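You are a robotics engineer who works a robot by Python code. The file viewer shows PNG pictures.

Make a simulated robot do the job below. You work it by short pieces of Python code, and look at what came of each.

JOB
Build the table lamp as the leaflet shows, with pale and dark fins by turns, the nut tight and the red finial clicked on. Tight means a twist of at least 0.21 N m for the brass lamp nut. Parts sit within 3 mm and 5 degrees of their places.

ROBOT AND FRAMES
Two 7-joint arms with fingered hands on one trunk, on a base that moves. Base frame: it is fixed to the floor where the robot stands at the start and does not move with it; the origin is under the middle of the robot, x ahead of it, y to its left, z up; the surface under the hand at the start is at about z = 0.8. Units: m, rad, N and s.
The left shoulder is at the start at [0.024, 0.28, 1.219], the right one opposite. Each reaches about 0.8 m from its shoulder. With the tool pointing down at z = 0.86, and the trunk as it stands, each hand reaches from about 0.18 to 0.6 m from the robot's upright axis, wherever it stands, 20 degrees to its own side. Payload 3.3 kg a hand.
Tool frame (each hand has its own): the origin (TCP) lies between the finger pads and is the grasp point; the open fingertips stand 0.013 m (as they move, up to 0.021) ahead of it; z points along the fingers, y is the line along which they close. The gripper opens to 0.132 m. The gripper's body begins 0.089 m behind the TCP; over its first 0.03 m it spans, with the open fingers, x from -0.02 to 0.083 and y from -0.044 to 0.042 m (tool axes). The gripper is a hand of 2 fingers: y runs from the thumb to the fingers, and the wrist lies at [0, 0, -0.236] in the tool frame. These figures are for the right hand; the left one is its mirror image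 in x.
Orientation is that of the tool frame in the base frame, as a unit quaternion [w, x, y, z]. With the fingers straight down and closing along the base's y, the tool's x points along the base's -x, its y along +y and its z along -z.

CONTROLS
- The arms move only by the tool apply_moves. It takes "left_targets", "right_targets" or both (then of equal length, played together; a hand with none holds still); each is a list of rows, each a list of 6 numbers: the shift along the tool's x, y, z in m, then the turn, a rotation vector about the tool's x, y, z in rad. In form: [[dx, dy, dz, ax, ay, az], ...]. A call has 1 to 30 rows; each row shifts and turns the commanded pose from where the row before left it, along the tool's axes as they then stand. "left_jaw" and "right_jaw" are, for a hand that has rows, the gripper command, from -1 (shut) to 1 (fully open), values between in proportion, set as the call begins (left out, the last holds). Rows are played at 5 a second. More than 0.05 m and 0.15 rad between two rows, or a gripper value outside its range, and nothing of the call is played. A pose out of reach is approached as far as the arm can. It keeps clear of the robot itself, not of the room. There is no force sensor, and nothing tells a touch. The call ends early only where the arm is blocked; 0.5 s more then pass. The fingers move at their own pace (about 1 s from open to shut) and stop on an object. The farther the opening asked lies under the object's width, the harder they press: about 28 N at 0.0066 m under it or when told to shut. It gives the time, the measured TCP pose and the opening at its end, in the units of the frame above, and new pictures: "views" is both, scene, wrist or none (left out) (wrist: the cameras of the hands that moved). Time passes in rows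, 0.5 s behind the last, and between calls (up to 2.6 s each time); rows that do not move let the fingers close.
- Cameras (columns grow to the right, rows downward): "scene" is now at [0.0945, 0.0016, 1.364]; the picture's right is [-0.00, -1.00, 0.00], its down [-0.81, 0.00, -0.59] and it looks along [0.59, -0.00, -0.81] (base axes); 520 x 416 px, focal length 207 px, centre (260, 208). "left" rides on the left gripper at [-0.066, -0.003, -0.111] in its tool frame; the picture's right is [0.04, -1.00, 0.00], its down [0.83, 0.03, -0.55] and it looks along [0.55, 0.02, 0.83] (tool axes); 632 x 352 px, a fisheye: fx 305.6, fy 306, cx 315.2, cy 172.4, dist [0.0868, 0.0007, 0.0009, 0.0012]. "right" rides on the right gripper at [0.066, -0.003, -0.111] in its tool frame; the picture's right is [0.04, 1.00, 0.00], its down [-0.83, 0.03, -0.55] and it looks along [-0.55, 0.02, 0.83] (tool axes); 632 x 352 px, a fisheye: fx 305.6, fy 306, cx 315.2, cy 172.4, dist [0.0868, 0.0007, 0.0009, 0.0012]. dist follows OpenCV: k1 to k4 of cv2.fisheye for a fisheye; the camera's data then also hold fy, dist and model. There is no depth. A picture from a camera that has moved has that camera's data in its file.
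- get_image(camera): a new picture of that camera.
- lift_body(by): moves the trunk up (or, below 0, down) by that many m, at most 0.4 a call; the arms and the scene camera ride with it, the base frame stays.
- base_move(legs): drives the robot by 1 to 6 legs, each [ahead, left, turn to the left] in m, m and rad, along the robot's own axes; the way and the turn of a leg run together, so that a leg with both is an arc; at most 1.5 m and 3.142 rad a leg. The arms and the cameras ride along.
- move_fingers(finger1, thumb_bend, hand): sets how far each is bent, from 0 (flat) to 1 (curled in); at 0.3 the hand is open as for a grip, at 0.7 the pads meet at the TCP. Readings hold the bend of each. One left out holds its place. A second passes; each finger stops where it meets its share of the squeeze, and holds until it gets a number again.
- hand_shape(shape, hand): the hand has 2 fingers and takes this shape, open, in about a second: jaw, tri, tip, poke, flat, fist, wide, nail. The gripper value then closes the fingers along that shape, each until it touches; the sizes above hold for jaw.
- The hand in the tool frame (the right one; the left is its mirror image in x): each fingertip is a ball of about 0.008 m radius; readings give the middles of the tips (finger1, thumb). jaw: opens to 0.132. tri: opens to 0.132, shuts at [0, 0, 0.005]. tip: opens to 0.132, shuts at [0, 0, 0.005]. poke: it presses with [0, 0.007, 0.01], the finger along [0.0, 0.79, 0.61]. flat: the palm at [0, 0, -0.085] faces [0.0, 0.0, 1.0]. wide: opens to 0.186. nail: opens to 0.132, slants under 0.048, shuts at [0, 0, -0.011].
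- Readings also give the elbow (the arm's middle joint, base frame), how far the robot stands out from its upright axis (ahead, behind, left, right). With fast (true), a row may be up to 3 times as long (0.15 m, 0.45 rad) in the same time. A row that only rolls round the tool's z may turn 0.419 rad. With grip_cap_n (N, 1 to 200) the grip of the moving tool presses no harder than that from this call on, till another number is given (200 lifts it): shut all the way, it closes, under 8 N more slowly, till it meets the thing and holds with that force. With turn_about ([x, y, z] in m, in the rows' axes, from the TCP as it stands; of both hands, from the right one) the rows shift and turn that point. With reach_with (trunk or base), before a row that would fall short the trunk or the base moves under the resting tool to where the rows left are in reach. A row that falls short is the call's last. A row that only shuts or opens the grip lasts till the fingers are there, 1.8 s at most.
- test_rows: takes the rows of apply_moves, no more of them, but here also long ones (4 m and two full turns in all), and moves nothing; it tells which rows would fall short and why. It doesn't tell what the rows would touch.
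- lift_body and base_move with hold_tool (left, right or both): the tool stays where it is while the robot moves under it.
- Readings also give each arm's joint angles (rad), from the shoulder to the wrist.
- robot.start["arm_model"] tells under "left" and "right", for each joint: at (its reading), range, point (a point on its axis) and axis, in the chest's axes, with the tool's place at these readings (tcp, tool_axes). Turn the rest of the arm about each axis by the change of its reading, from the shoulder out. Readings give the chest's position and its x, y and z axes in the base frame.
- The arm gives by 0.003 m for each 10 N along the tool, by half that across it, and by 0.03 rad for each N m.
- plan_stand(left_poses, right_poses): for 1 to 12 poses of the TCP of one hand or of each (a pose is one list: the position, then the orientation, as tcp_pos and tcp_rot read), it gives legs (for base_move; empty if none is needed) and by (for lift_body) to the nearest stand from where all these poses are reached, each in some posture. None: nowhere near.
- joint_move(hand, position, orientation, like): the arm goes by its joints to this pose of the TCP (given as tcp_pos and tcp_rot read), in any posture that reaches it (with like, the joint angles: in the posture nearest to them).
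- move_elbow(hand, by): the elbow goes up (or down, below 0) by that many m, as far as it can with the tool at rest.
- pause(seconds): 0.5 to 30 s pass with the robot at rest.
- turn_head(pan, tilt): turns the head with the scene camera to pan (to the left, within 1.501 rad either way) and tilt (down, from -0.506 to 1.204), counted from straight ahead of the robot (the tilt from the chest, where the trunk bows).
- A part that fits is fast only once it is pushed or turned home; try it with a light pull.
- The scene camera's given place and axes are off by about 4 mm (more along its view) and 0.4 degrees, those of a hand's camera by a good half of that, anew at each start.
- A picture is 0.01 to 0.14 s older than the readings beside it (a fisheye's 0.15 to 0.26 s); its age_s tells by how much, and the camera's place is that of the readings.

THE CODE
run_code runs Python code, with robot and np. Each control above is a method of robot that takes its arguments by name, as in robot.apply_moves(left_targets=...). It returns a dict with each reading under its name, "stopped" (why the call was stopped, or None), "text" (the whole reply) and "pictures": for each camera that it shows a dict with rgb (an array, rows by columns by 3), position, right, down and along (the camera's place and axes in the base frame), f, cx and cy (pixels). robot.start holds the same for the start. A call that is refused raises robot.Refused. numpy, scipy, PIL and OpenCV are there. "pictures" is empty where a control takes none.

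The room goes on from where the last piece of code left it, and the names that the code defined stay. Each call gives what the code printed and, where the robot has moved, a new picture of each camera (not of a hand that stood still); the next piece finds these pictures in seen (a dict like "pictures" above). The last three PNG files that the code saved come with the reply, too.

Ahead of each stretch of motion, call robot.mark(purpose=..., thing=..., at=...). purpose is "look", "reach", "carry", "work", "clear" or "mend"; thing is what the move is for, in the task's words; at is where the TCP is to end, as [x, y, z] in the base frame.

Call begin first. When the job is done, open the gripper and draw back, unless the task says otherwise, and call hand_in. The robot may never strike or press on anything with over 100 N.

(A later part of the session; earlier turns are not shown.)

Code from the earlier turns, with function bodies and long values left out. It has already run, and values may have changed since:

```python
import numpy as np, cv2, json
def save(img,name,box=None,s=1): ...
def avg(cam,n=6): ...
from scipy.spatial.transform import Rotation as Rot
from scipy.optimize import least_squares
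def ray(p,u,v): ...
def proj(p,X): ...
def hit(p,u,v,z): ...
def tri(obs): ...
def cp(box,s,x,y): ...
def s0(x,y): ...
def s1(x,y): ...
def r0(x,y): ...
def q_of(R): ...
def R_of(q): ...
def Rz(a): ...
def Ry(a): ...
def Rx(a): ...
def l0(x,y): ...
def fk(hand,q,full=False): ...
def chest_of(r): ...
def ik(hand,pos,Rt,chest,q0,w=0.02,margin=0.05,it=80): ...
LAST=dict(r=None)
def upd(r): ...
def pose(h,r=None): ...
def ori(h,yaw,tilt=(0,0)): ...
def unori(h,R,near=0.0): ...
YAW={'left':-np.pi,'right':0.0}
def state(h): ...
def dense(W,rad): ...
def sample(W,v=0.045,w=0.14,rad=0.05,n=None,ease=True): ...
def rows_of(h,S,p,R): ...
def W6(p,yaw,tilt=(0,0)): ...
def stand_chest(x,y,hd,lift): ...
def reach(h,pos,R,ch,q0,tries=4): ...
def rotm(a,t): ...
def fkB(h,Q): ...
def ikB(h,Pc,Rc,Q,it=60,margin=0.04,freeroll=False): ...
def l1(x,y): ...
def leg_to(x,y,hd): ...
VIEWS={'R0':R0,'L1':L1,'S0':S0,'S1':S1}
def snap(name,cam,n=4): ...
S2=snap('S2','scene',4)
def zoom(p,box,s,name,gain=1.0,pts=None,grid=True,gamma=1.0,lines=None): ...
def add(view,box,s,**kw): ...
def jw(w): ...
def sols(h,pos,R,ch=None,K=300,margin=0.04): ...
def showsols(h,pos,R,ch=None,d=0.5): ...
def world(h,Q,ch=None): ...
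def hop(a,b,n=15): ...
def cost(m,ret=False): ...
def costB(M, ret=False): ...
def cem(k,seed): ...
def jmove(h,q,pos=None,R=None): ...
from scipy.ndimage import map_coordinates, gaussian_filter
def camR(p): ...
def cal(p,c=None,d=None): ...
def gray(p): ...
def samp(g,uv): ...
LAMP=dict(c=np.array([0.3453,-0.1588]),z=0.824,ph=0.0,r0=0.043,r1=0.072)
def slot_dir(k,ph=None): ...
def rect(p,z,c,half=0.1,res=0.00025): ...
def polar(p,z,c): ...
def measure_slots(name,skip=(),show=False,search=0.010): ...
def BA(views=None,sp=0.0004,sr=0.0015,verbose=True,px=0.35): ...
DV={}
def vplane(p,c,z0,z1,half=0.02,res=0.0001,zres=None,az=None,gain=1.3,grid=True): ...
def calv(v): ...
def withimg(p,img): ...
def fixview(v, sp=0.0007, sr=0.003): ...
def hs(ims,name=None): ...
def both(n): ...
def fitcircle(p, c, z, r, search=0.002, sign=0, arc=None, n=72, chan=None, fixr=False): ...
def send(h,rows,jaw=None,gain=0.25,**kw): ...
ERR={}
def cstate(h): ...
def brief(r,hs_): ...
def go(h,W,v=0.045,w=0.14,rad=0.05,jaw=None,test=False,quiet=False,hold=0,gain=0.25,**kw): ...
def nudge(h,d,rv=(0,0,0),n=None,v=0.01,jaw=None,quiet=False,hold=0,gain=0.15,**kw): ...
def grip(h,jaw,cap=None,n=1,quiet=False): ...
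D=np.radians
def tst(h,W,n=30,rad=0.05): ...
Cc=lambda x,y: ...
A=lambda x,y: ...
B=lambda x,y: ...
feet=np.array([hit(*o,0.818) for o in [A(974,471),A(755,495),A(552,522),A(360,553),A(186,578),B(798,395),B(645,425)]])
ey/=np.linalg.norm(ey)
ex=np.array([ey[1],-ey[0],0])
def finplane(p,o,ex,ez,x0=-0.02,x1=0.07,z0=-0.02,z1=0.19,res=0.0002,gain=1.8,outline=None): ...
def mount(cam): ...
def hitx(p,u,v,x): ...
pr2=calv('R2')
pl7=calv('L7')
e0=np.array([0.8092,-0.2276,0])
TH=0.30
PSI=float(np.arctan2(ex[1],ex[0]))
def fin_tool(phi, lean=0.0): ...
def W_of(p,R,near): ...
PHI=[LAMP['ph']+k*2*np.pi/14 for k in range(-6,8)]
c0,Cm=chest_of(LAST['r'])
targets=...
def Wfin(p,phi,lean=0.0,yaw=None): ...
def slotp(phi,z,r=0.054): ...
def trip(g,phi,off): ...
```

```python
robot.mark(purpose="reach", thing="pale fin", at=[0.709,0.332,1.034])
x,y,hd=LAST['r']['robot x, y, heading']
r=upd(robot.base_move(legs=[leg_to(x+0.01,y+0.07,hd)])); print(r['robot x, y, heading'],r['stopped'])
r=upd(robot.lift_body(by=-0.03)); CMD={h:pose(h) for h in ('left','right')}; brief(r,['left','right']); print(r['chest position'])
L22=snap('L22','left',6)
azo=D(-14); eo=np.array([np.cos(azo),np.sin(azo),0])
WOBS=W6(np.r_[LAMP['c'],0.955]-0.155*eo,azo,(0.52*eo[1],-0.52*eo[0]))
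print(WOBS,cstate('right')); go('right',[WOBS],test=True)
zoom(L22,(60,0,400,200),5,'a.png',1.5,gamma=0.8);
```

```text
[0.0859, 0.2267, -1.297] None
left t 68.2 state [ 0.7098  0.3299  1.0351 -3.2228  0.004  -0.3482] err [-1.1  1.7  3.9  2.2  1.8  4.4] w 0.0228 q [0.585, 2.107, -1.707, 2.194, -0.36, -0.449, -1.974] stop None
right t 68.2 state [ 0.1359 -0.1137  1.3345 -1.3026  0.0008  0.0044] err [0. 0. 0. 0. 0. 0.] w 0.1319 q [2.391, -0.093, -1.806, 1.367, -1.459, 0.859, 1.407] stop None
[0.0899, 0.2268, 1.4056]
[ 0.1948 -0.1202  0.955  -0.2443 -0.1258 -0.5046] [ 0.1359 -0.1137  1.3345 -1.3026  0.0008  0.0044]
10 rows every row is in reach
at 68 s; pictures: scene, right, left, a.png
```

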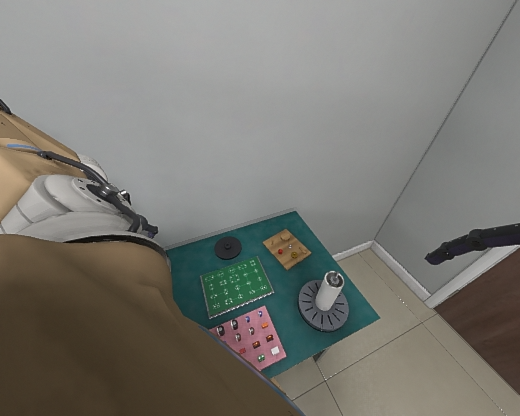

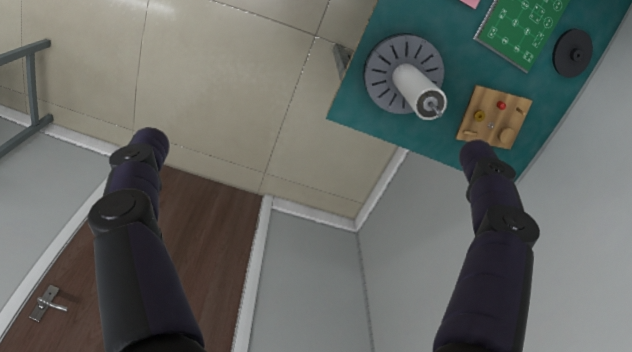

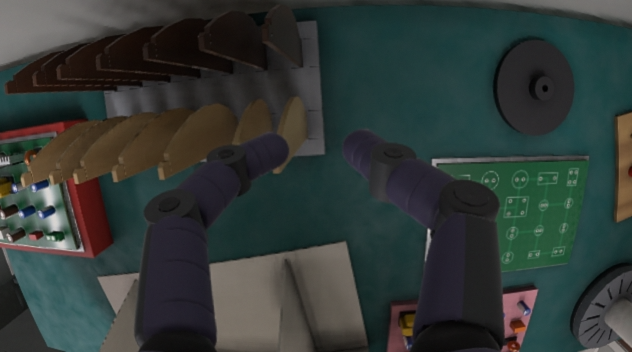

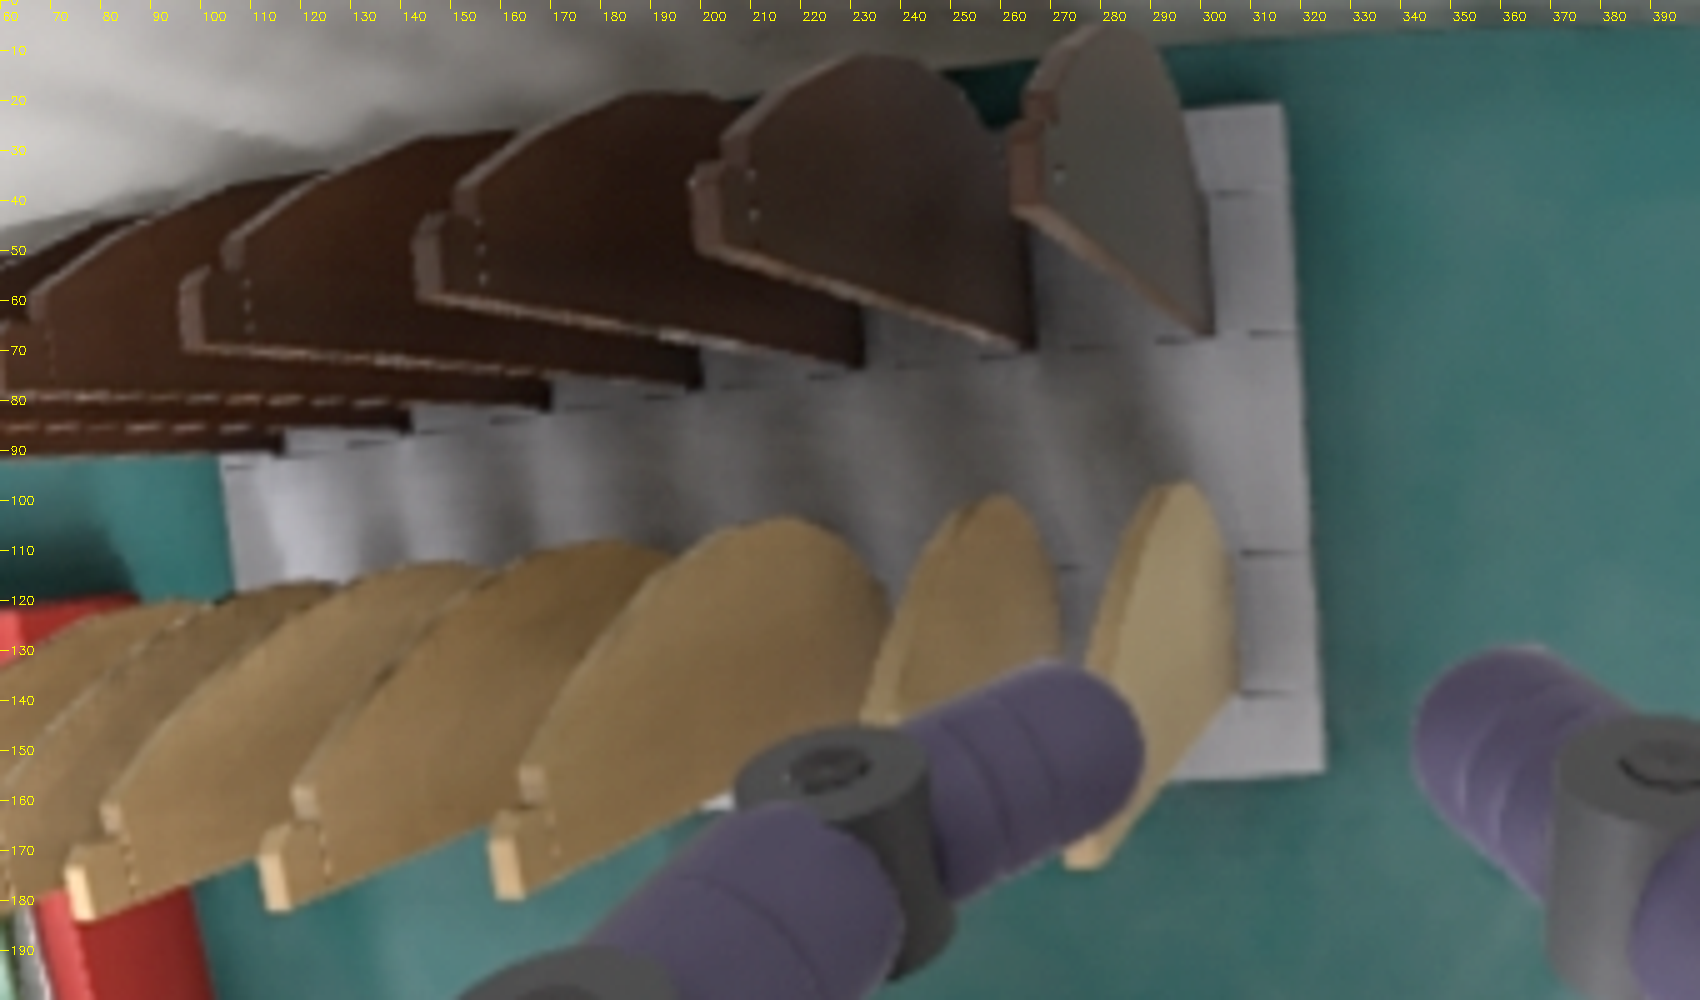

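```python
p22=cal(L22); E=lambda x,y:(p22,60+x/5,y/5)
cor={'d1':[A(515,345),E(1037,205)],'d2':[A(195,405),E(720,250)],'d3':[B(678,262),E(441,296)],'d4':[B(440,318),E(203,348)],'p1':[A(600,1103),E(1097,868)],'p3':[B(778,935),E(523,898)],'p4':[B(540,957),E(291,910)],'p5':[B(335,973),E(98,920)],
'fd1':[A(974,471),E(1215,337)],'fd2':[A(755,495),E(1035,352)],'fd3':[A(552,522),E(864,368)],'rackBR':[A(1058,176),E(1282,104)],'rackFL':[B(578,436),E(221,457)]}
for k,o in cor.items(): print(k,*tri(o))
TOP={}
for k,o in dict(p1=A(600,1103),p2=A(372,1120),p3=B(778,935),p4=B(540,957),p5=B(335,973),p6=B(208,987),p7=B(52,1003),d1=A(515,345),d2=A(195,405),d3=B(678,262),d4=B(440,318),d5=B(238,374),d6=B(110,412)).items():
    TOP[k]=hit(*o,0.976); f=feet[0]+ey*0.0403*(int(k[1])-1)-(ex*0.0805 if k[0]=='p' else 0); print(k,TOP[k],round((TOP[k]-f)@ex,4),round((TOP[k]-f)@ey,4))
```

```text
d1 [0.7726 0.3537 0.9806] [array([0.2, 1.2]), array([-0.1, -1.5])]
d2 [0.775  0.3948 0.9785] [array([0.2, 1.5]), array([-0.2, -1.8])]
d3 [0.7759 0.4324 0.9833] [array([0.2, 0.9]), array([-0.2, -1.2])]
d4 [0.7782 0.4727 0.9826] [array([0.2, 1.3]), array([-0.2, -1.6])]
p1 [0.6926 0.3562 0.9844] [array([-0.3,  1.4]), array([ 0.3, -1.7])]
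p3 [0.6974 0.4328 0.9876] [array([-0.4,  1.3]), array([ 0.5, -1.6])]
p4 [0.6997 0.4689 0.9905] [array([-0.3,  0.9]), array([ 0.4, -1.2])]
p5 [0.7029 0.4979 0.9982] [array([-0.3,  0.7]), array([ 0.4, -0.9])]
fd1 [0.7715 0.3463 0.8231] [array([0. , 1.1]), array([ 0. , -1.2])]
fd2 [0.7737 0.3862 0.8242] [array([0. , 1.2]), array([ 0. , -1.3])]
fd3 [0.776  0.4257 0.8241] [array([0., 1.]), array([-0. , -1.1])]
rackBR [0.8215 0.326  0.8188] [array([0.1, 0.8]), array([-0.1, -0.9])]
rackFL [0.7891 0.6135 0.8133] [array([0. , 0.6]), array([-0. , -0.7])]
p1 [0.6924 0.3599 0.976 ] -0.0012 0.0077
p2 [0.6939 0.389  0.976 ] -0.0014 -0.0034
p3 [0.697  0.4422 0.976 ] -0.0014 0.0095
p4 [0.6988 0.4836 0.976 ] -0.002 0.0107
p5 [0.7012 0.5252 0.976 ] -0.002 0.012
p6 [0.7024 0.5548 0.976 ] -0.0025 0.0013
p7 [0.7042 0.5961 0.976 ] -0.003 0.0024
d1 [0.7746 0.3559 0.976 ] 0.0006 0.0084
d2 [0.7767 0.3965 0.976 ] 0.0004 0.0088
d3 [0.7785 0.4387 0.976 ] -0.0003 0.0108
d4 [0.781  0.4797 0.976 ] -0.0002 0.0115
d5 [0.7831 0.5206 0.976 ] -0.0005 0.0121
d6 [0.7846 0.5503 0.976 ] -0.0007 0.0016
at 68 s; pictures: none, as the robot has not moved
```

```python
def go2(WL,WR,v=0.045,w=0.14,rad=0.05,jl=None,jr=None):
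    n=max(len(sample([cstate('left')]+list(WL),v,w,rad)),len(sample([cstate('right')]+list(WR),v,w,rad))); a={}
    for h,W,j in (('left',WL,jl),('right',WR,jr)):
        S=sample([cstate(h)]+list(W),v,w,rad,n=n); a[h+'_targets']=rows_of(h,S,*CMD[h])
        if j is not None: a[h+'_jaw']=float(j)
        CMD[h]=(S[-1][:3].copy(),ori(h,S[-1][3],S[-1][4:])); YAW[h]=S[-1][3]
    r=upd(robot.apply_moves(**a))
    for h in ('left','right'):
        p,R=CMD[h]; pm,Rm=pose(h); e=pm-p; er=Rot.from_matrix(Rm@R.T).as_rotvec(); ERR[h]=np.r_[e,er]
        CMD[h]=(pm,Rm) if r['stopped'] else (p+0.4*e,Rot.from_rotvec(0.4*er).as_matrix()@R)
    brief(r,['left','right']); return r
F0=np.array([0.7730,0.3470,0.82])+ey*0.0015   # dark slot 1: inner end, mid-plane
def rack_slot(k): return F0+ey*0.0402*(int(k[1])-1)-(ex*0.0805 if k[0]=='p' else 0)
g=rack_slot('p1')+ex*0.0095; g[2]=1.0; print(g)
robot.mark(purpose="reach", thing="pale fin", at=[float(g[0]),float(g[1]),0.969])
go2([Wfin(g,PSI)],[WOBS],jl=jw(0.02))
L23=snap('L23','left',6); R23=snap('R23','right',6)
zoom(L23,(220,40,410,210),6,'a.png',1.5,gamma=0.8); zoom(R23,(150,40,480,300),4,'b.png',1.2);
```

```text
[0.7022 0.3526 1.    ]
left t 70.7 state [ 0.7028  0.3529  1.0003 -3.2022 -0.013  -0.2967] err [ 0.6  0.3  0.3  5.1  2.8 -2. ] w 0.0194 q [0.609, 2.028, -1.911, 2.082, -0.162, -0.389, -2.053] stop None
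right t 70.7 state [ 0.1929 -0.1222  0.9574 -0.249  -0.1242 -0.5042] err [-1.9 -2.   2.4  3.7 -0.2 -3.6] w 0.1319 q [1.417, 0.101, -2.211, 1.642, -0.419, -0.4, 0.319] stop None
at 71 s; pictures: scene, right, left, a.png, b.png
```

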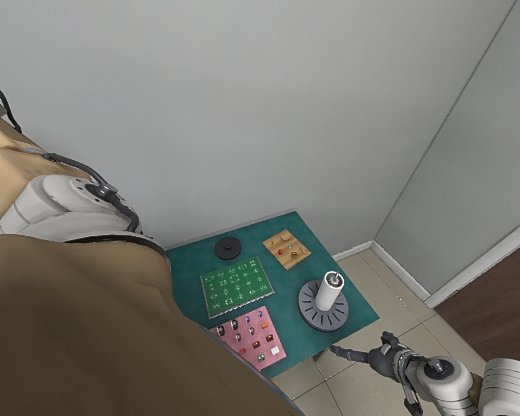

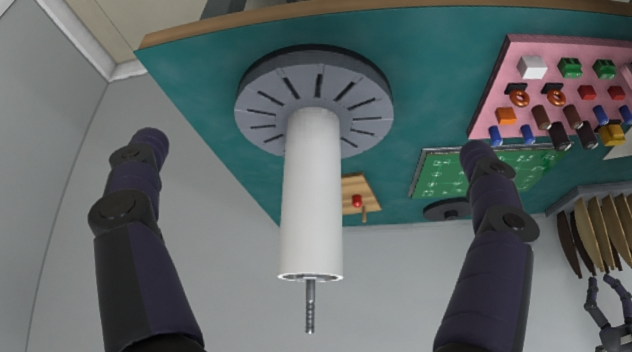

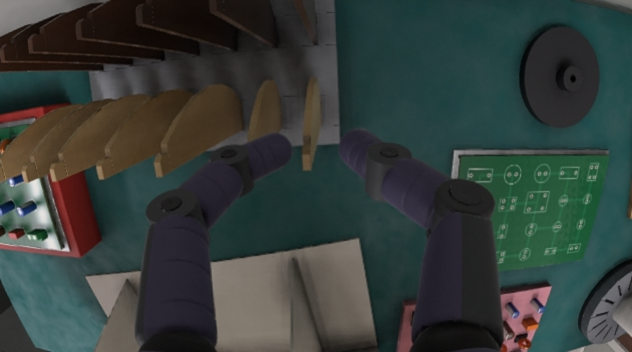

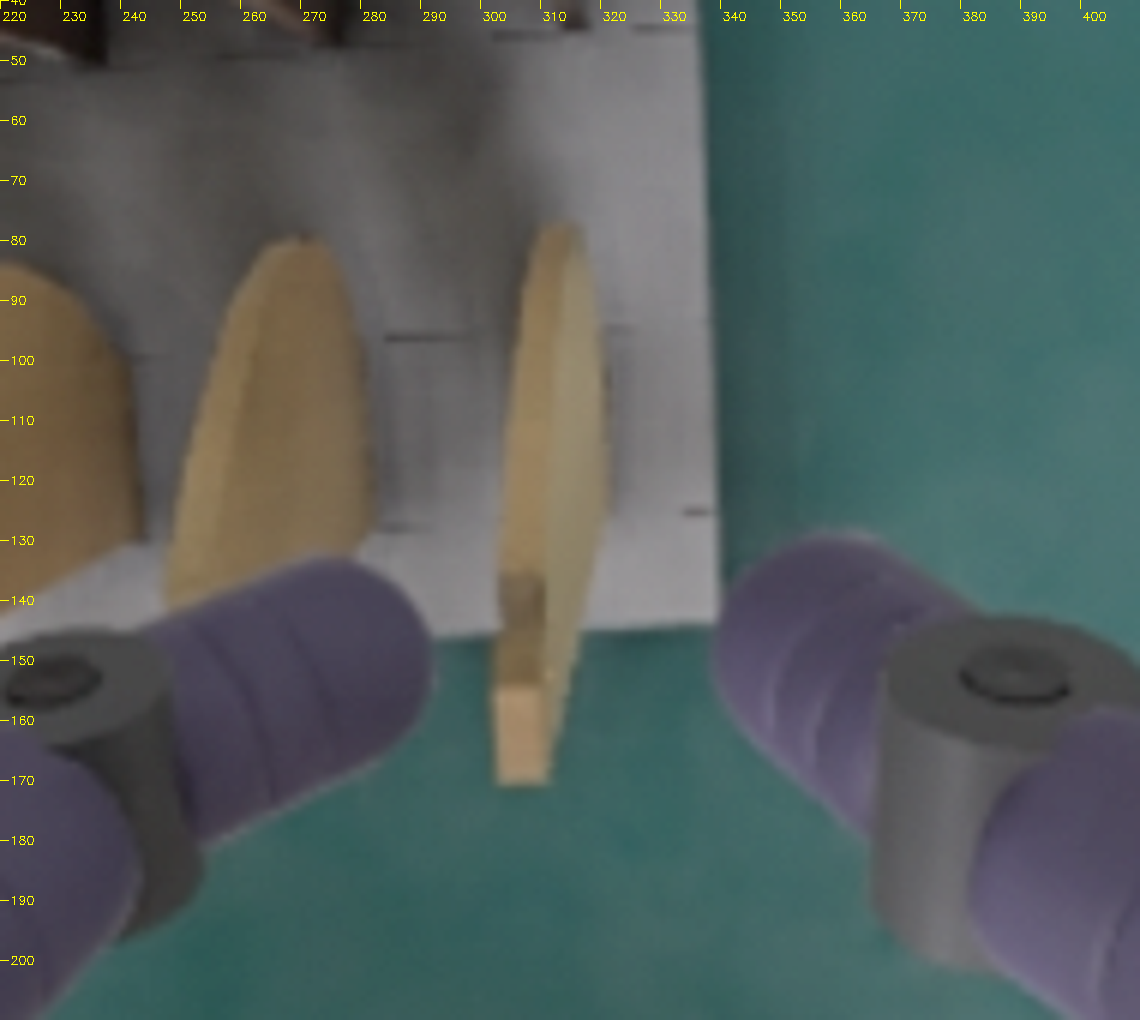

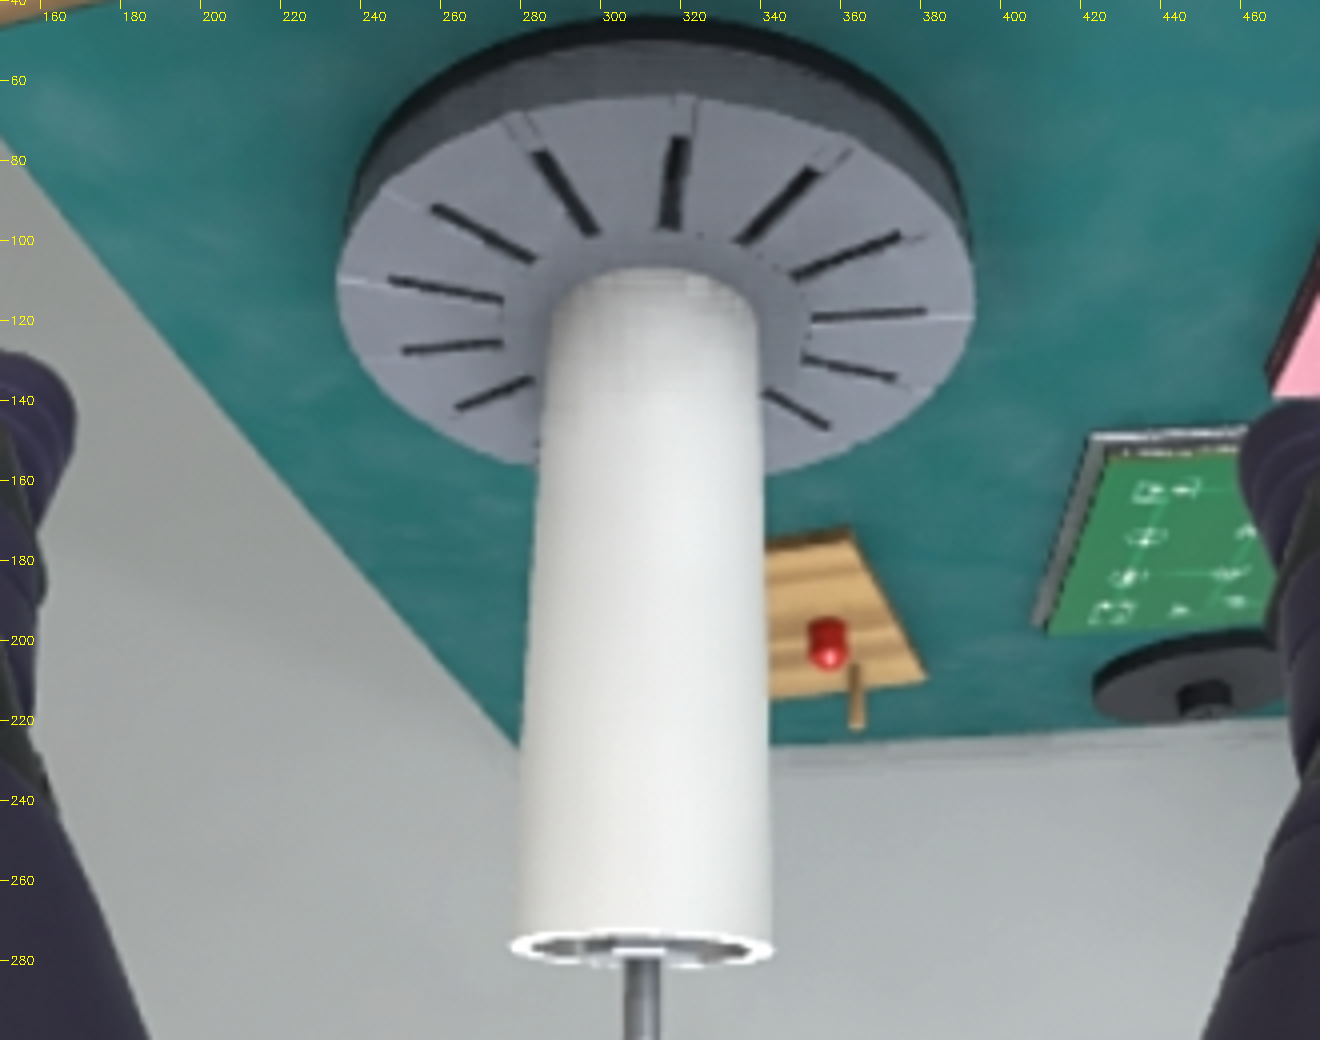

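```python
p23=cal(L23); G=lambda x,y:(p23,220+x/6,40+y/6)
print(tri([A(600,1103),E(1097,868),G(549,784)]))
print(tri([A(600,1103),G(549,784)]),tri([E(1097,868),G(549,784)]))
for z in (0.976,0.98,0.984): print(z,hit(*G(496,784),z),hit(*G(549,784),z),hit(*G(545,686),z))
print('foot',hit(*G(611,505),0.82),hit(*G(611,330),0.82), 'seams',hit(*G(700,512),0.82),hit(*G(620,329),0.82))
print(measure_slots('R23')); pr=fixview('R23'); print(DV['R23'])
zoom(R23,(540,180,632,352),6,'a.png',1.3);
hs([vplane(pr,LAMP['c'],0.78,1.05,half=0.04,res=0.0002,zres=0.00025)[0]],'b.png');
```

```text
(array([0.6925, 0.3559, 0.9855]), [array([-0.5,  1.8]), array([ 0.6, -1.2]), array([-0. , -1.2])])
(array([0.6929, 0.3556, 0.9856]), [array([-0.3,  1.3]), array([ 0.4, -1.9])]) (array([0.6925, 0.3558, 0.9878]), [array([ 0. , -0.2]), array([-0.1,  0.2])])
0.976 [0.6896 0.3611 0.976 ] [0.6892 0.3565 0.976 ] [0.6979 0.3559 0.976 ]
0.98 [0.6907 0.3607 0.98  ] [0.6903 0.3562 0.98  ] [0.6988 0.3557 0.98  ]
0.984 [0.6919 0.3603 0.984 ] [0.6915 0.356  0.984 ] [0.6997 0.3555 0.984 ]
foot [0.6924 0.3508 0.82  ] [0.7216 0.348  0.82  ] seams [0.6898 0.3359 0.82  ] [0.7216 0.3465 0.82  ]
(array([ 0.3442, -0.1577,  0.8253]), [2, 3, 4, 5, 6, 7, 8, 9, 10, 11])
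[ 0.0001  0.0006 -0.0027 -0.001  -0.0024  0.0036]
at 71 s; pictures: a.png, b.png
```

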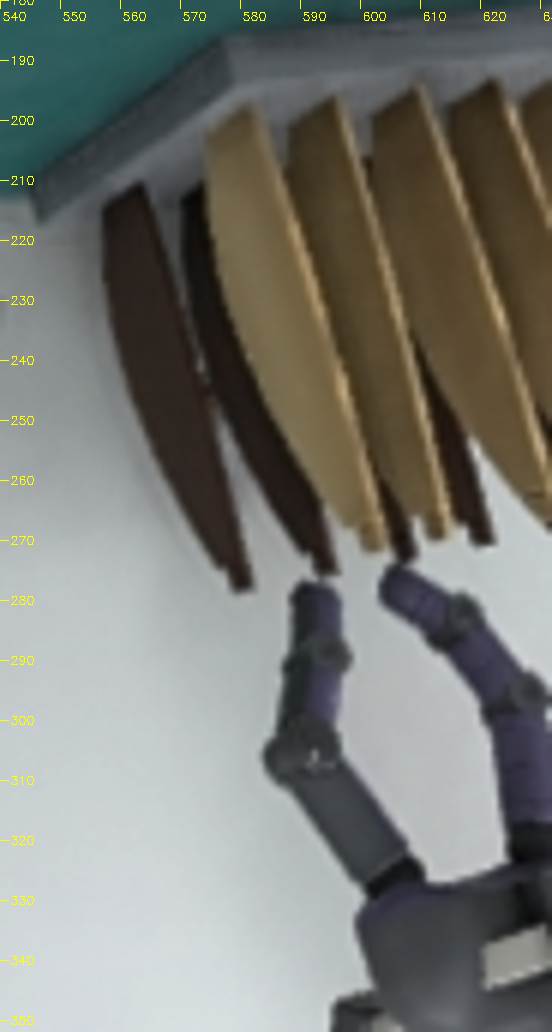

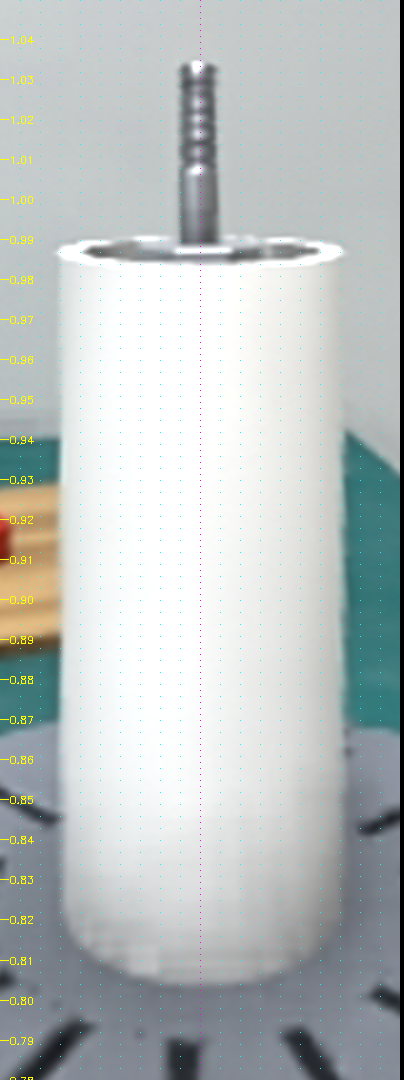

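```python
nudge('left',[-0.0023,0.0012,-0.030],v=0.01)
L24=snap('L24','left',4)
grip('left',-1,15)
L25=snap('L25','left',6); print(LAST['r']['left_fingertips'])
hs([zoom(L24,(270,50,360,240),6,None,1.5,gamma=0.8),zoom(L25,(270,50,360,240),6,None,1.5,gamma=0.8),zoom(snap('R25','right',3),(560,180,632,352),6,None,1.3)],'a.png');
```

```text
left t 72.0 state [ 0.7019  0.352   0.9695 -3.2022 -0.013  -0.2967] err [ 1.8 -1.9 -0.6  3.1  1.7 -1.2] w 0.0194 q [0.613, 1.918, -1.998, 2.016, -0.07, -0.426, -2.051] stop None
left t 73.2 state [ 0.7018  0.352   0.9694 -3.2022 -0.013  -0.2967] err [ 1.4 -1.6 -0.6  2.6  1.4 -1. ] w 0.0 q [0.611, 1.918, -1.998, 2.016, -0.07, -0.426, -2.051] stop None
[[-0.0003, 0.0089, 0.0046], [-0.0001, -0.0057, 0.0039]]
at 73 s; pictures: scene, left, a.png
```

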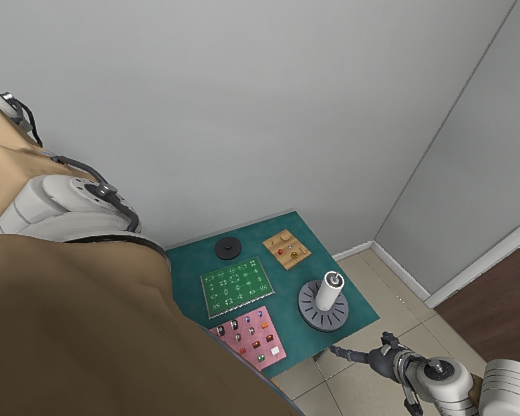

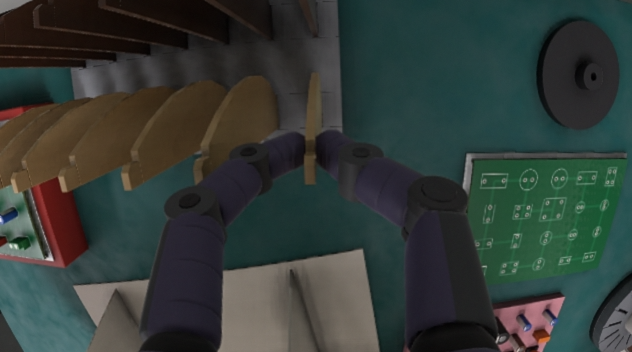

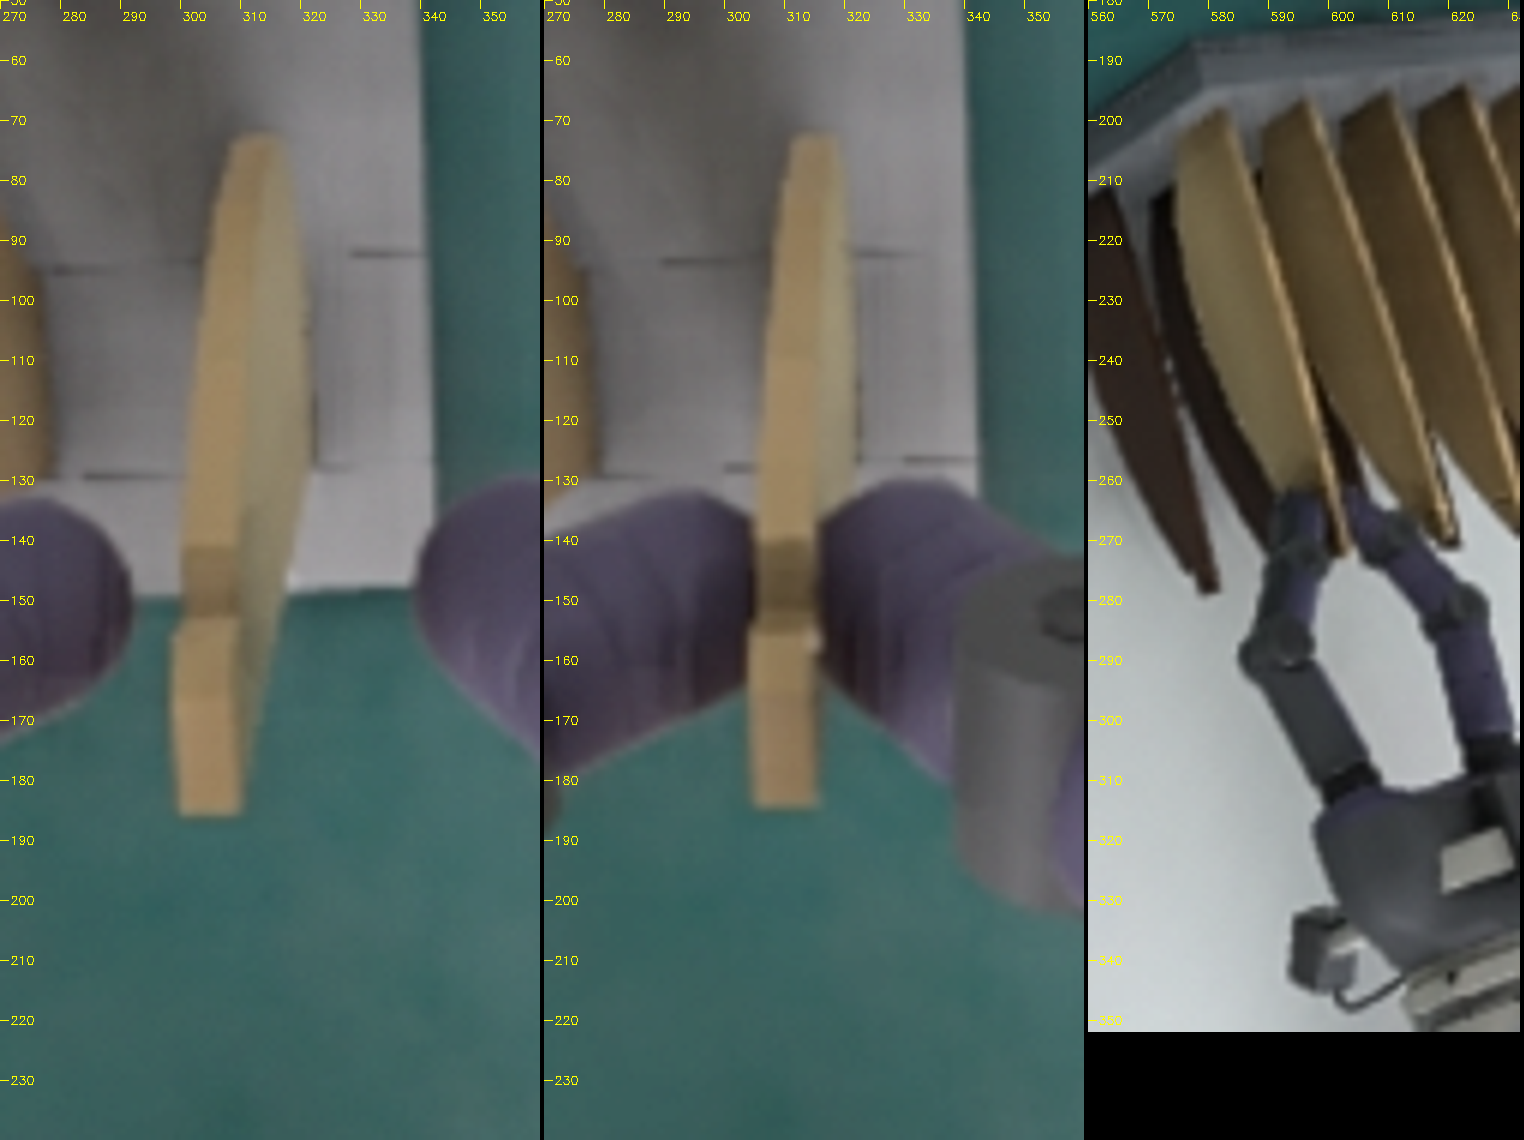

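```python
p25=cal(L25); t,R=pose('left'); X=hit(p25,310,184.5,0.981); print('tab inner corner rel TCP',(X-t)@ex,(X-t)@ey)
def carry_path(phi,zh=1.003,r=0.054):
    s=cstate('left'); up=s.copy(); up[2]=1.04
    out=up.copy(); out[1]=min(s[1],0.30)-0.02; out[0]=s[0]-0.005-(s[1]-out[1])*0.058
    e=Wfin(slotp(phi,zh,r),phi)
    mid=Wfin([0.65,0.03,1.045],PSI+0.3*(phi-PSI))
    if D(-50)<phi<D(115):
        pre=Wfin(slotp(phi,1.04,r+0.06),phi); e2=Wfin(slotp(phi,1.04,r),phi)
        W=[up,out,mid]
        if phi>D(45): W.append(Wfin([0.47,-0.04,1.045],PSI+0.85*(phi-PSI)))
        return W+[pre,e2,e],[0.02,0.06,0.12]+([0.05] if phi>D(45) else [])+[0.03,0.015]
    top=Wfin(slotp(phi,1.225,r),phi); m2=Wfin([0.50,-0.11,1.225],PSI+0.7*(phi-PSI))
    return [up,out,mid,m2,top,e],[0.02,0.06,0.12,0.05,0.015]
phi=PHI[8]; W,rad=carry_path(phi)
robot.mark(purpose="carry", thing="pale fin", at=[float(x) for x in slotp(phi,0.974)])
if go('left',W,rad=rad,test=True):
    go('left',W,rad=rad,hold=1)
    L26=snap('L26','left',6); R26=snap('R26','right',6)
    zoom(L26,(220,30,410,240),5,'a.png',1.4,gamma=0.9); zoom(R26,(290,80,450,340),5,'b.png',1.2);
```

```text
tab inner corner rel TCP -0.01111568316287687 0.0023363848383002443
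18 rows every row is in reach
left t 78.7 state [ 0.3728 -0.1106  1.0021 -2.0885  0.2551 -0.1513] err [ 0.9  0.2 -0.9 -5.5 -2.7 -0.8] w 0.0 q [1.578, -0.091, -2.285, 0.99, -1.253, 0.469, 0.29] stop None
at 79 s; pictures: scene, left, a.png, b.png
```

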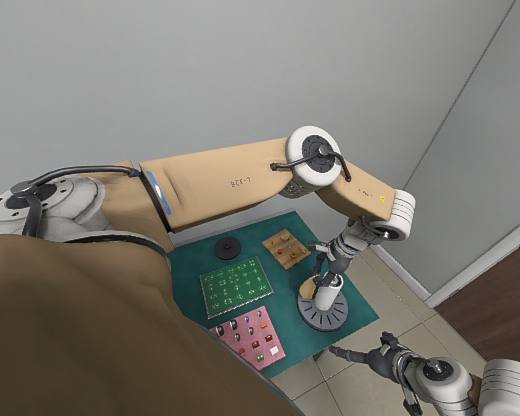

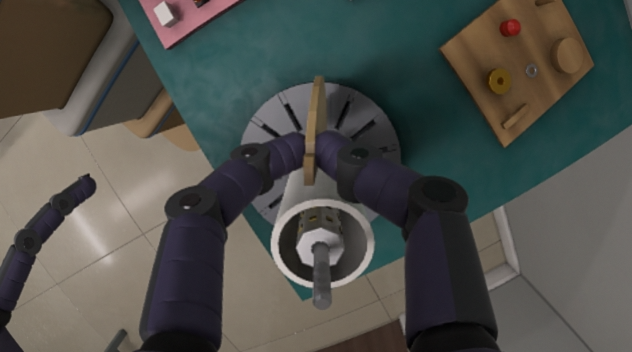

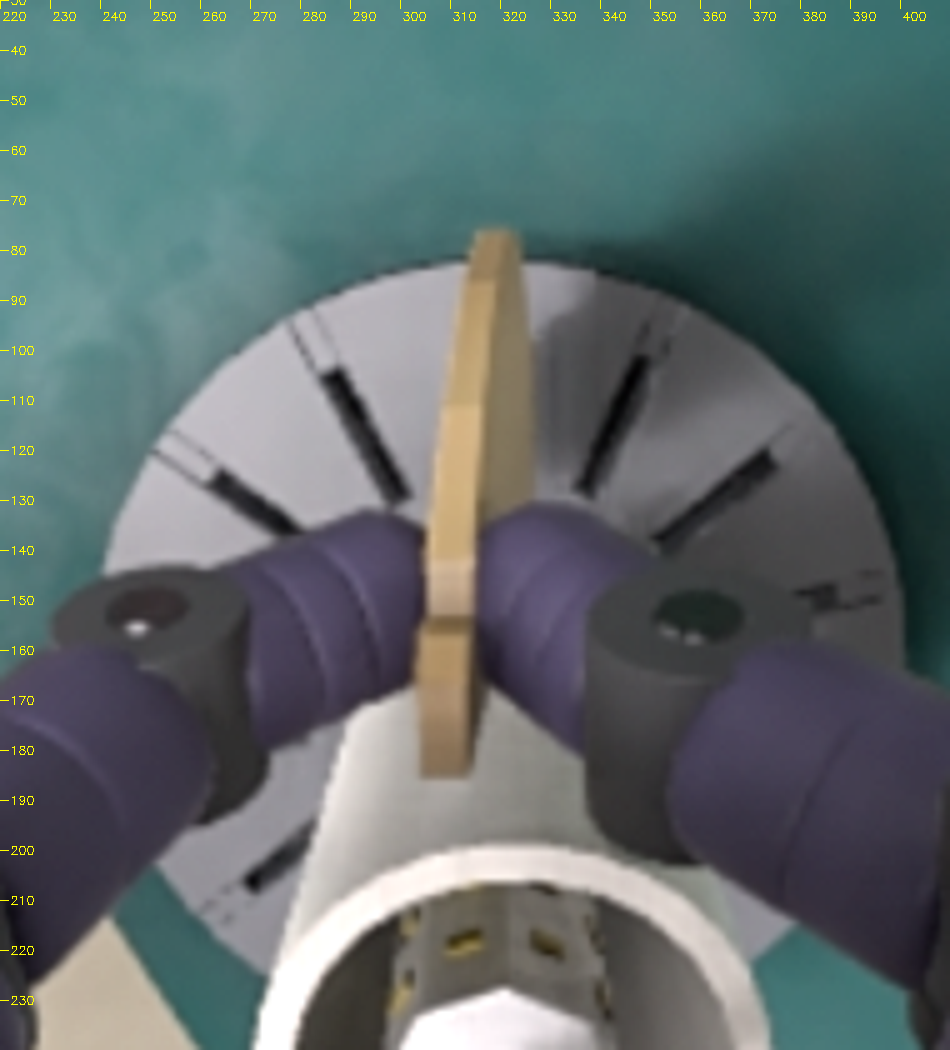

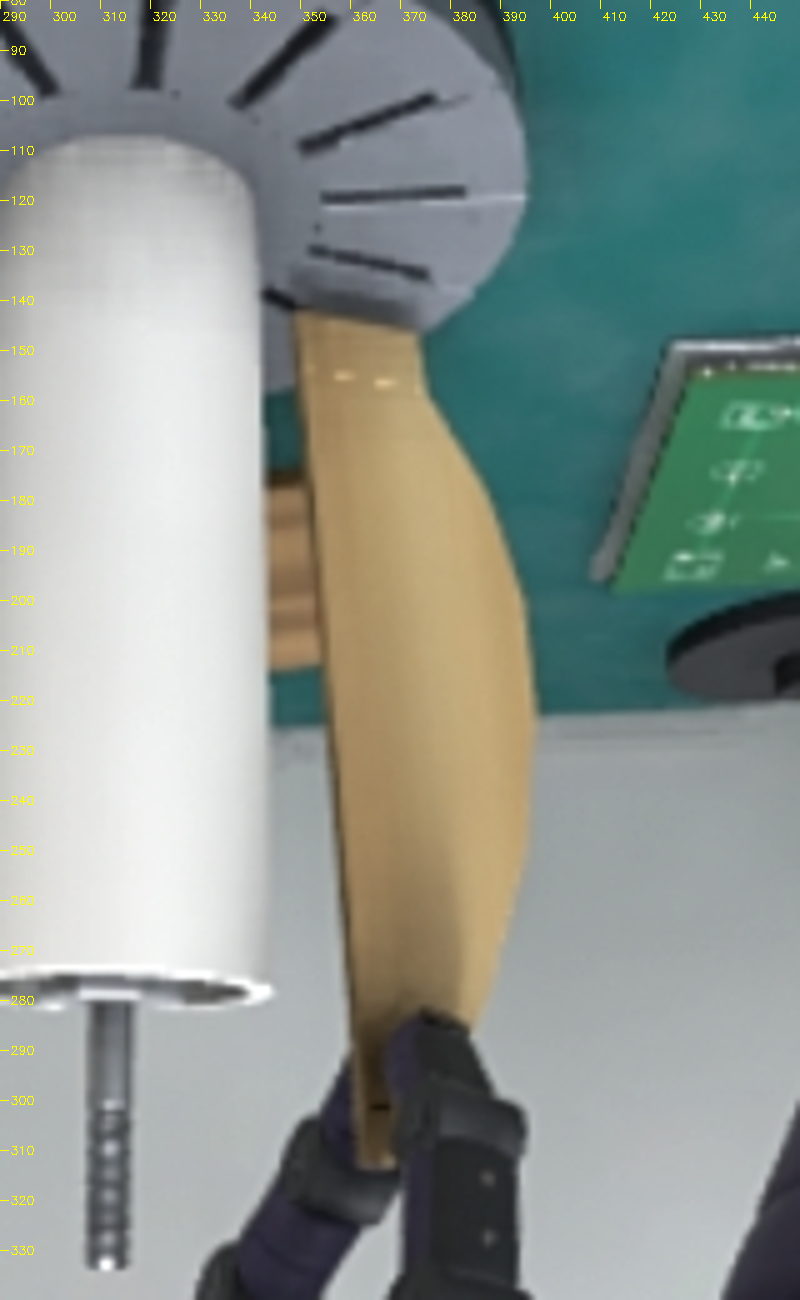

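```python
def meas_edges(p,uv,nrm,R=2.0,sign=None,sm=0.5):
    img=p.get('_f')
    if img is None:
        from scipy.ndimage import spline_filter
        img=p['_f']=[spline_filter(p['rgb'][...,i].astype(float),3) for i in range(3)]
    s=np.arange(-R-1,R+1.001,0.2); tg=np.c_[-nrm[:,1],nrm[:,0]]; I=0
    for o in (-0.7,0,0.7):
        q=uv[:,None]+nrm[:,None]*s[None,:,None]+tg[:,None]*o
        I=I+np.stack([map_coordinates(c,[q[...,1]-0.5,q[...,0]-0.5],order=3,prefilter=False,mode='nearest') for c in img],-1)/3
    G=np.gradient(gaussian_filter(I,(0,sm/0.2,0)),axis=1)/0.2
    if sign is None: g=np.sqrt(G.mean(-1)**2+4*((G-G.mean(-1,keepdims=True))**2).mean(-1))
    else: g=G.mean(-1)*np.asarray(sign).reshape(-1,1)
    k=np.argmax(g[:,5:-5],1)+5; i=np.arange(len(uv)); a,b,c_=g[i,k-1],g[i,k],g[i,k+1]
    ok=(b>=a)&(b>=c_); d=s[k]+0.2*np.clip(0.5*(a-c_)/np.minimum(a-2*b+c_,-1e-9),-1,1)
    ok&=(uv[:,0]>2)&(uv[:,0]<630)&(uv[:,1]>2)&(uv[:,1]<350)
    return d,np.where(ok,b,0)
GEO=dict(r0=0.0425,r1=0.0715,w=0.0046,R=0.0855)
def lamp_edges(g=None,L=None,skip=()):
    # points, outward (dark to bright) directions in the top plane, tags
    g=g or GEO; L=L or LAMP; c=np.r_[L['c'],L['z']]; X=[];N=[];T=[]
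    for k in range(14):
        if k in skip: continue
        d=slot_dir(k,L['ph']); t=np.array([-d[1],d[0],0])
        for s in np.linspace(0.08,0.92,10):
            for sg in (1,-1): X.append(c+d*(g['r0']+s*(g['r1']-g['r0']))+t*sg*g['w']/2); N.append(t*sg); T.append(k)
        for o in (-0.0005,0.0005):
            X+=[c+d*g['r0']+t*o,c+d*g['r1']+t*o]; N+=[-d,d]; T+=[k,k]
    for a in np.arange(0,360,3.0):
        d=np.array([np.cos(D(a)),np.sin(D(a)),0]); X.append(c+d*g['R']); N.append(-d); T.append(-1)
    return np.array(X),np.array(N),np.array(T)
def img_normals(p,X,N,Tg):
    uv=proj(p,X); tg=proj(p,X+Tg*1e-4)-uv; tg/=np.linalg.norm(tg,axis=1)[:,None]+1e-12; n=np.c_[-tg[:,1],tg[:,0]]
    n*=np.where(np.sum((proj(p,X+N*1e-4)-uv)*n,1)<0,-1,1)[:,None]; return uv,n
SS=4
def newmask(): return np.zeros((352*SS,632*SS),np.uint8)
def fill(m,uv): cv2.fillPoly(m,[np.round((np.clip(uv,-2000,3000)*SS-0.5)*8).astype(np.int32)],1,cv2.LINE_8,3)
def at(m,uv): return m[np.clip((uv[:,1]*SS).astype(int),0,m.shape[0]-1),np.clip((uv[:,0]*SS).astype(int),0,m.shape[1]-1)]>0
def cyl_mask(m,p,c,r,z0,z1):
    an=np.linspace(0,2*np.pi,24); zs=np.linspace(z0,z1,7)
    for a,b in zip(zs[:-1],zs[1:]):
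        uv=proj(p,np.array([[c[0]+r*np.cos(t),c[1]+r*np.sin(t),z] for z in (a,b) for t in an])); fill(m,cv2.convexHull(uv.astype(np.float32))[:,0])
# lamp geometry from the clean close views
for v in ('L12','L13','L18','R23'):
    p0=calv(v); occ=newmask(); cyl_mask(occ,p0,LAMP['c'],0.031 if v in('L18','R23') else 0.016,0.825,1.0)
    x=np.r_[np.zeros(6),GEO['r0'],GEO['r1'],GEO['w'],GEO['R']]
    mk=lambda x:(cal(VIEWS[v],None,DV[v]+x[:6]),dict(r0=x[6],r1=x[7],w=x[8],R=x[9]))
    for it in range(3):
        p,g=mk(x); X,N,T=lamp_edges(g); uv,n=img_normals(p,X,N,np.cross(N,[0,0,1])); d,s=meas_edges(p,uv,n,1.5,sign=1)
        ok=(s>5)&~at(occ,uv)&((uv[:,1]<125)|(v=='R23')); M=uv+n*d[:,None]
        def f(x):
            p,g=mk(x); X=lamp_edges(g)[0]; return np.r_[x[:3]/0.001,x[3:6]/0.003,np.sum((proj(p,X[ok])-M[ok])*n[ok],1)/0.3]
        o=least_squares(f,x,x_scale=1e-3,loss='soft_l1'); x=o.x
    print(v,ok.sum(),np.round(x*1e3,2),np.median(np.abs(o.fun))*0.3)
measure_slots('R26'); pr=fixview('R26'); d=slot_dir(2)
hs([finplane(pr,np.r_[LAMP['c'],LAMP['z']]+d*0.0425,d,np.array([0,0,1.0]),z1=0.2,z0=-0.01,gain=1.1)],'a.png');
```

```text
L12 322 [ 0.81  0.6   0.22  1.77 -1.79 -2.7  41.86 71.8   5.05 84.94] 0.15987463275066524
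L13 297 [ 0.93  0.59  0.18  1.55 -4.   -1.49 42.08 72.28  5.13 85.47] 0.17423883451326025
L18 240 [ 1.   -0.1  -0.03 -0.92 -1.86 -1.81 41.84 72.05  5.23 85.19] 0.17952987980280502
R23 360 [-0.51  0.78  0.1   2.85  1.41  2.   41.94 72.84  4.47 85.58] 0.18345349300962266
at 79 s; pictures: a.png
```

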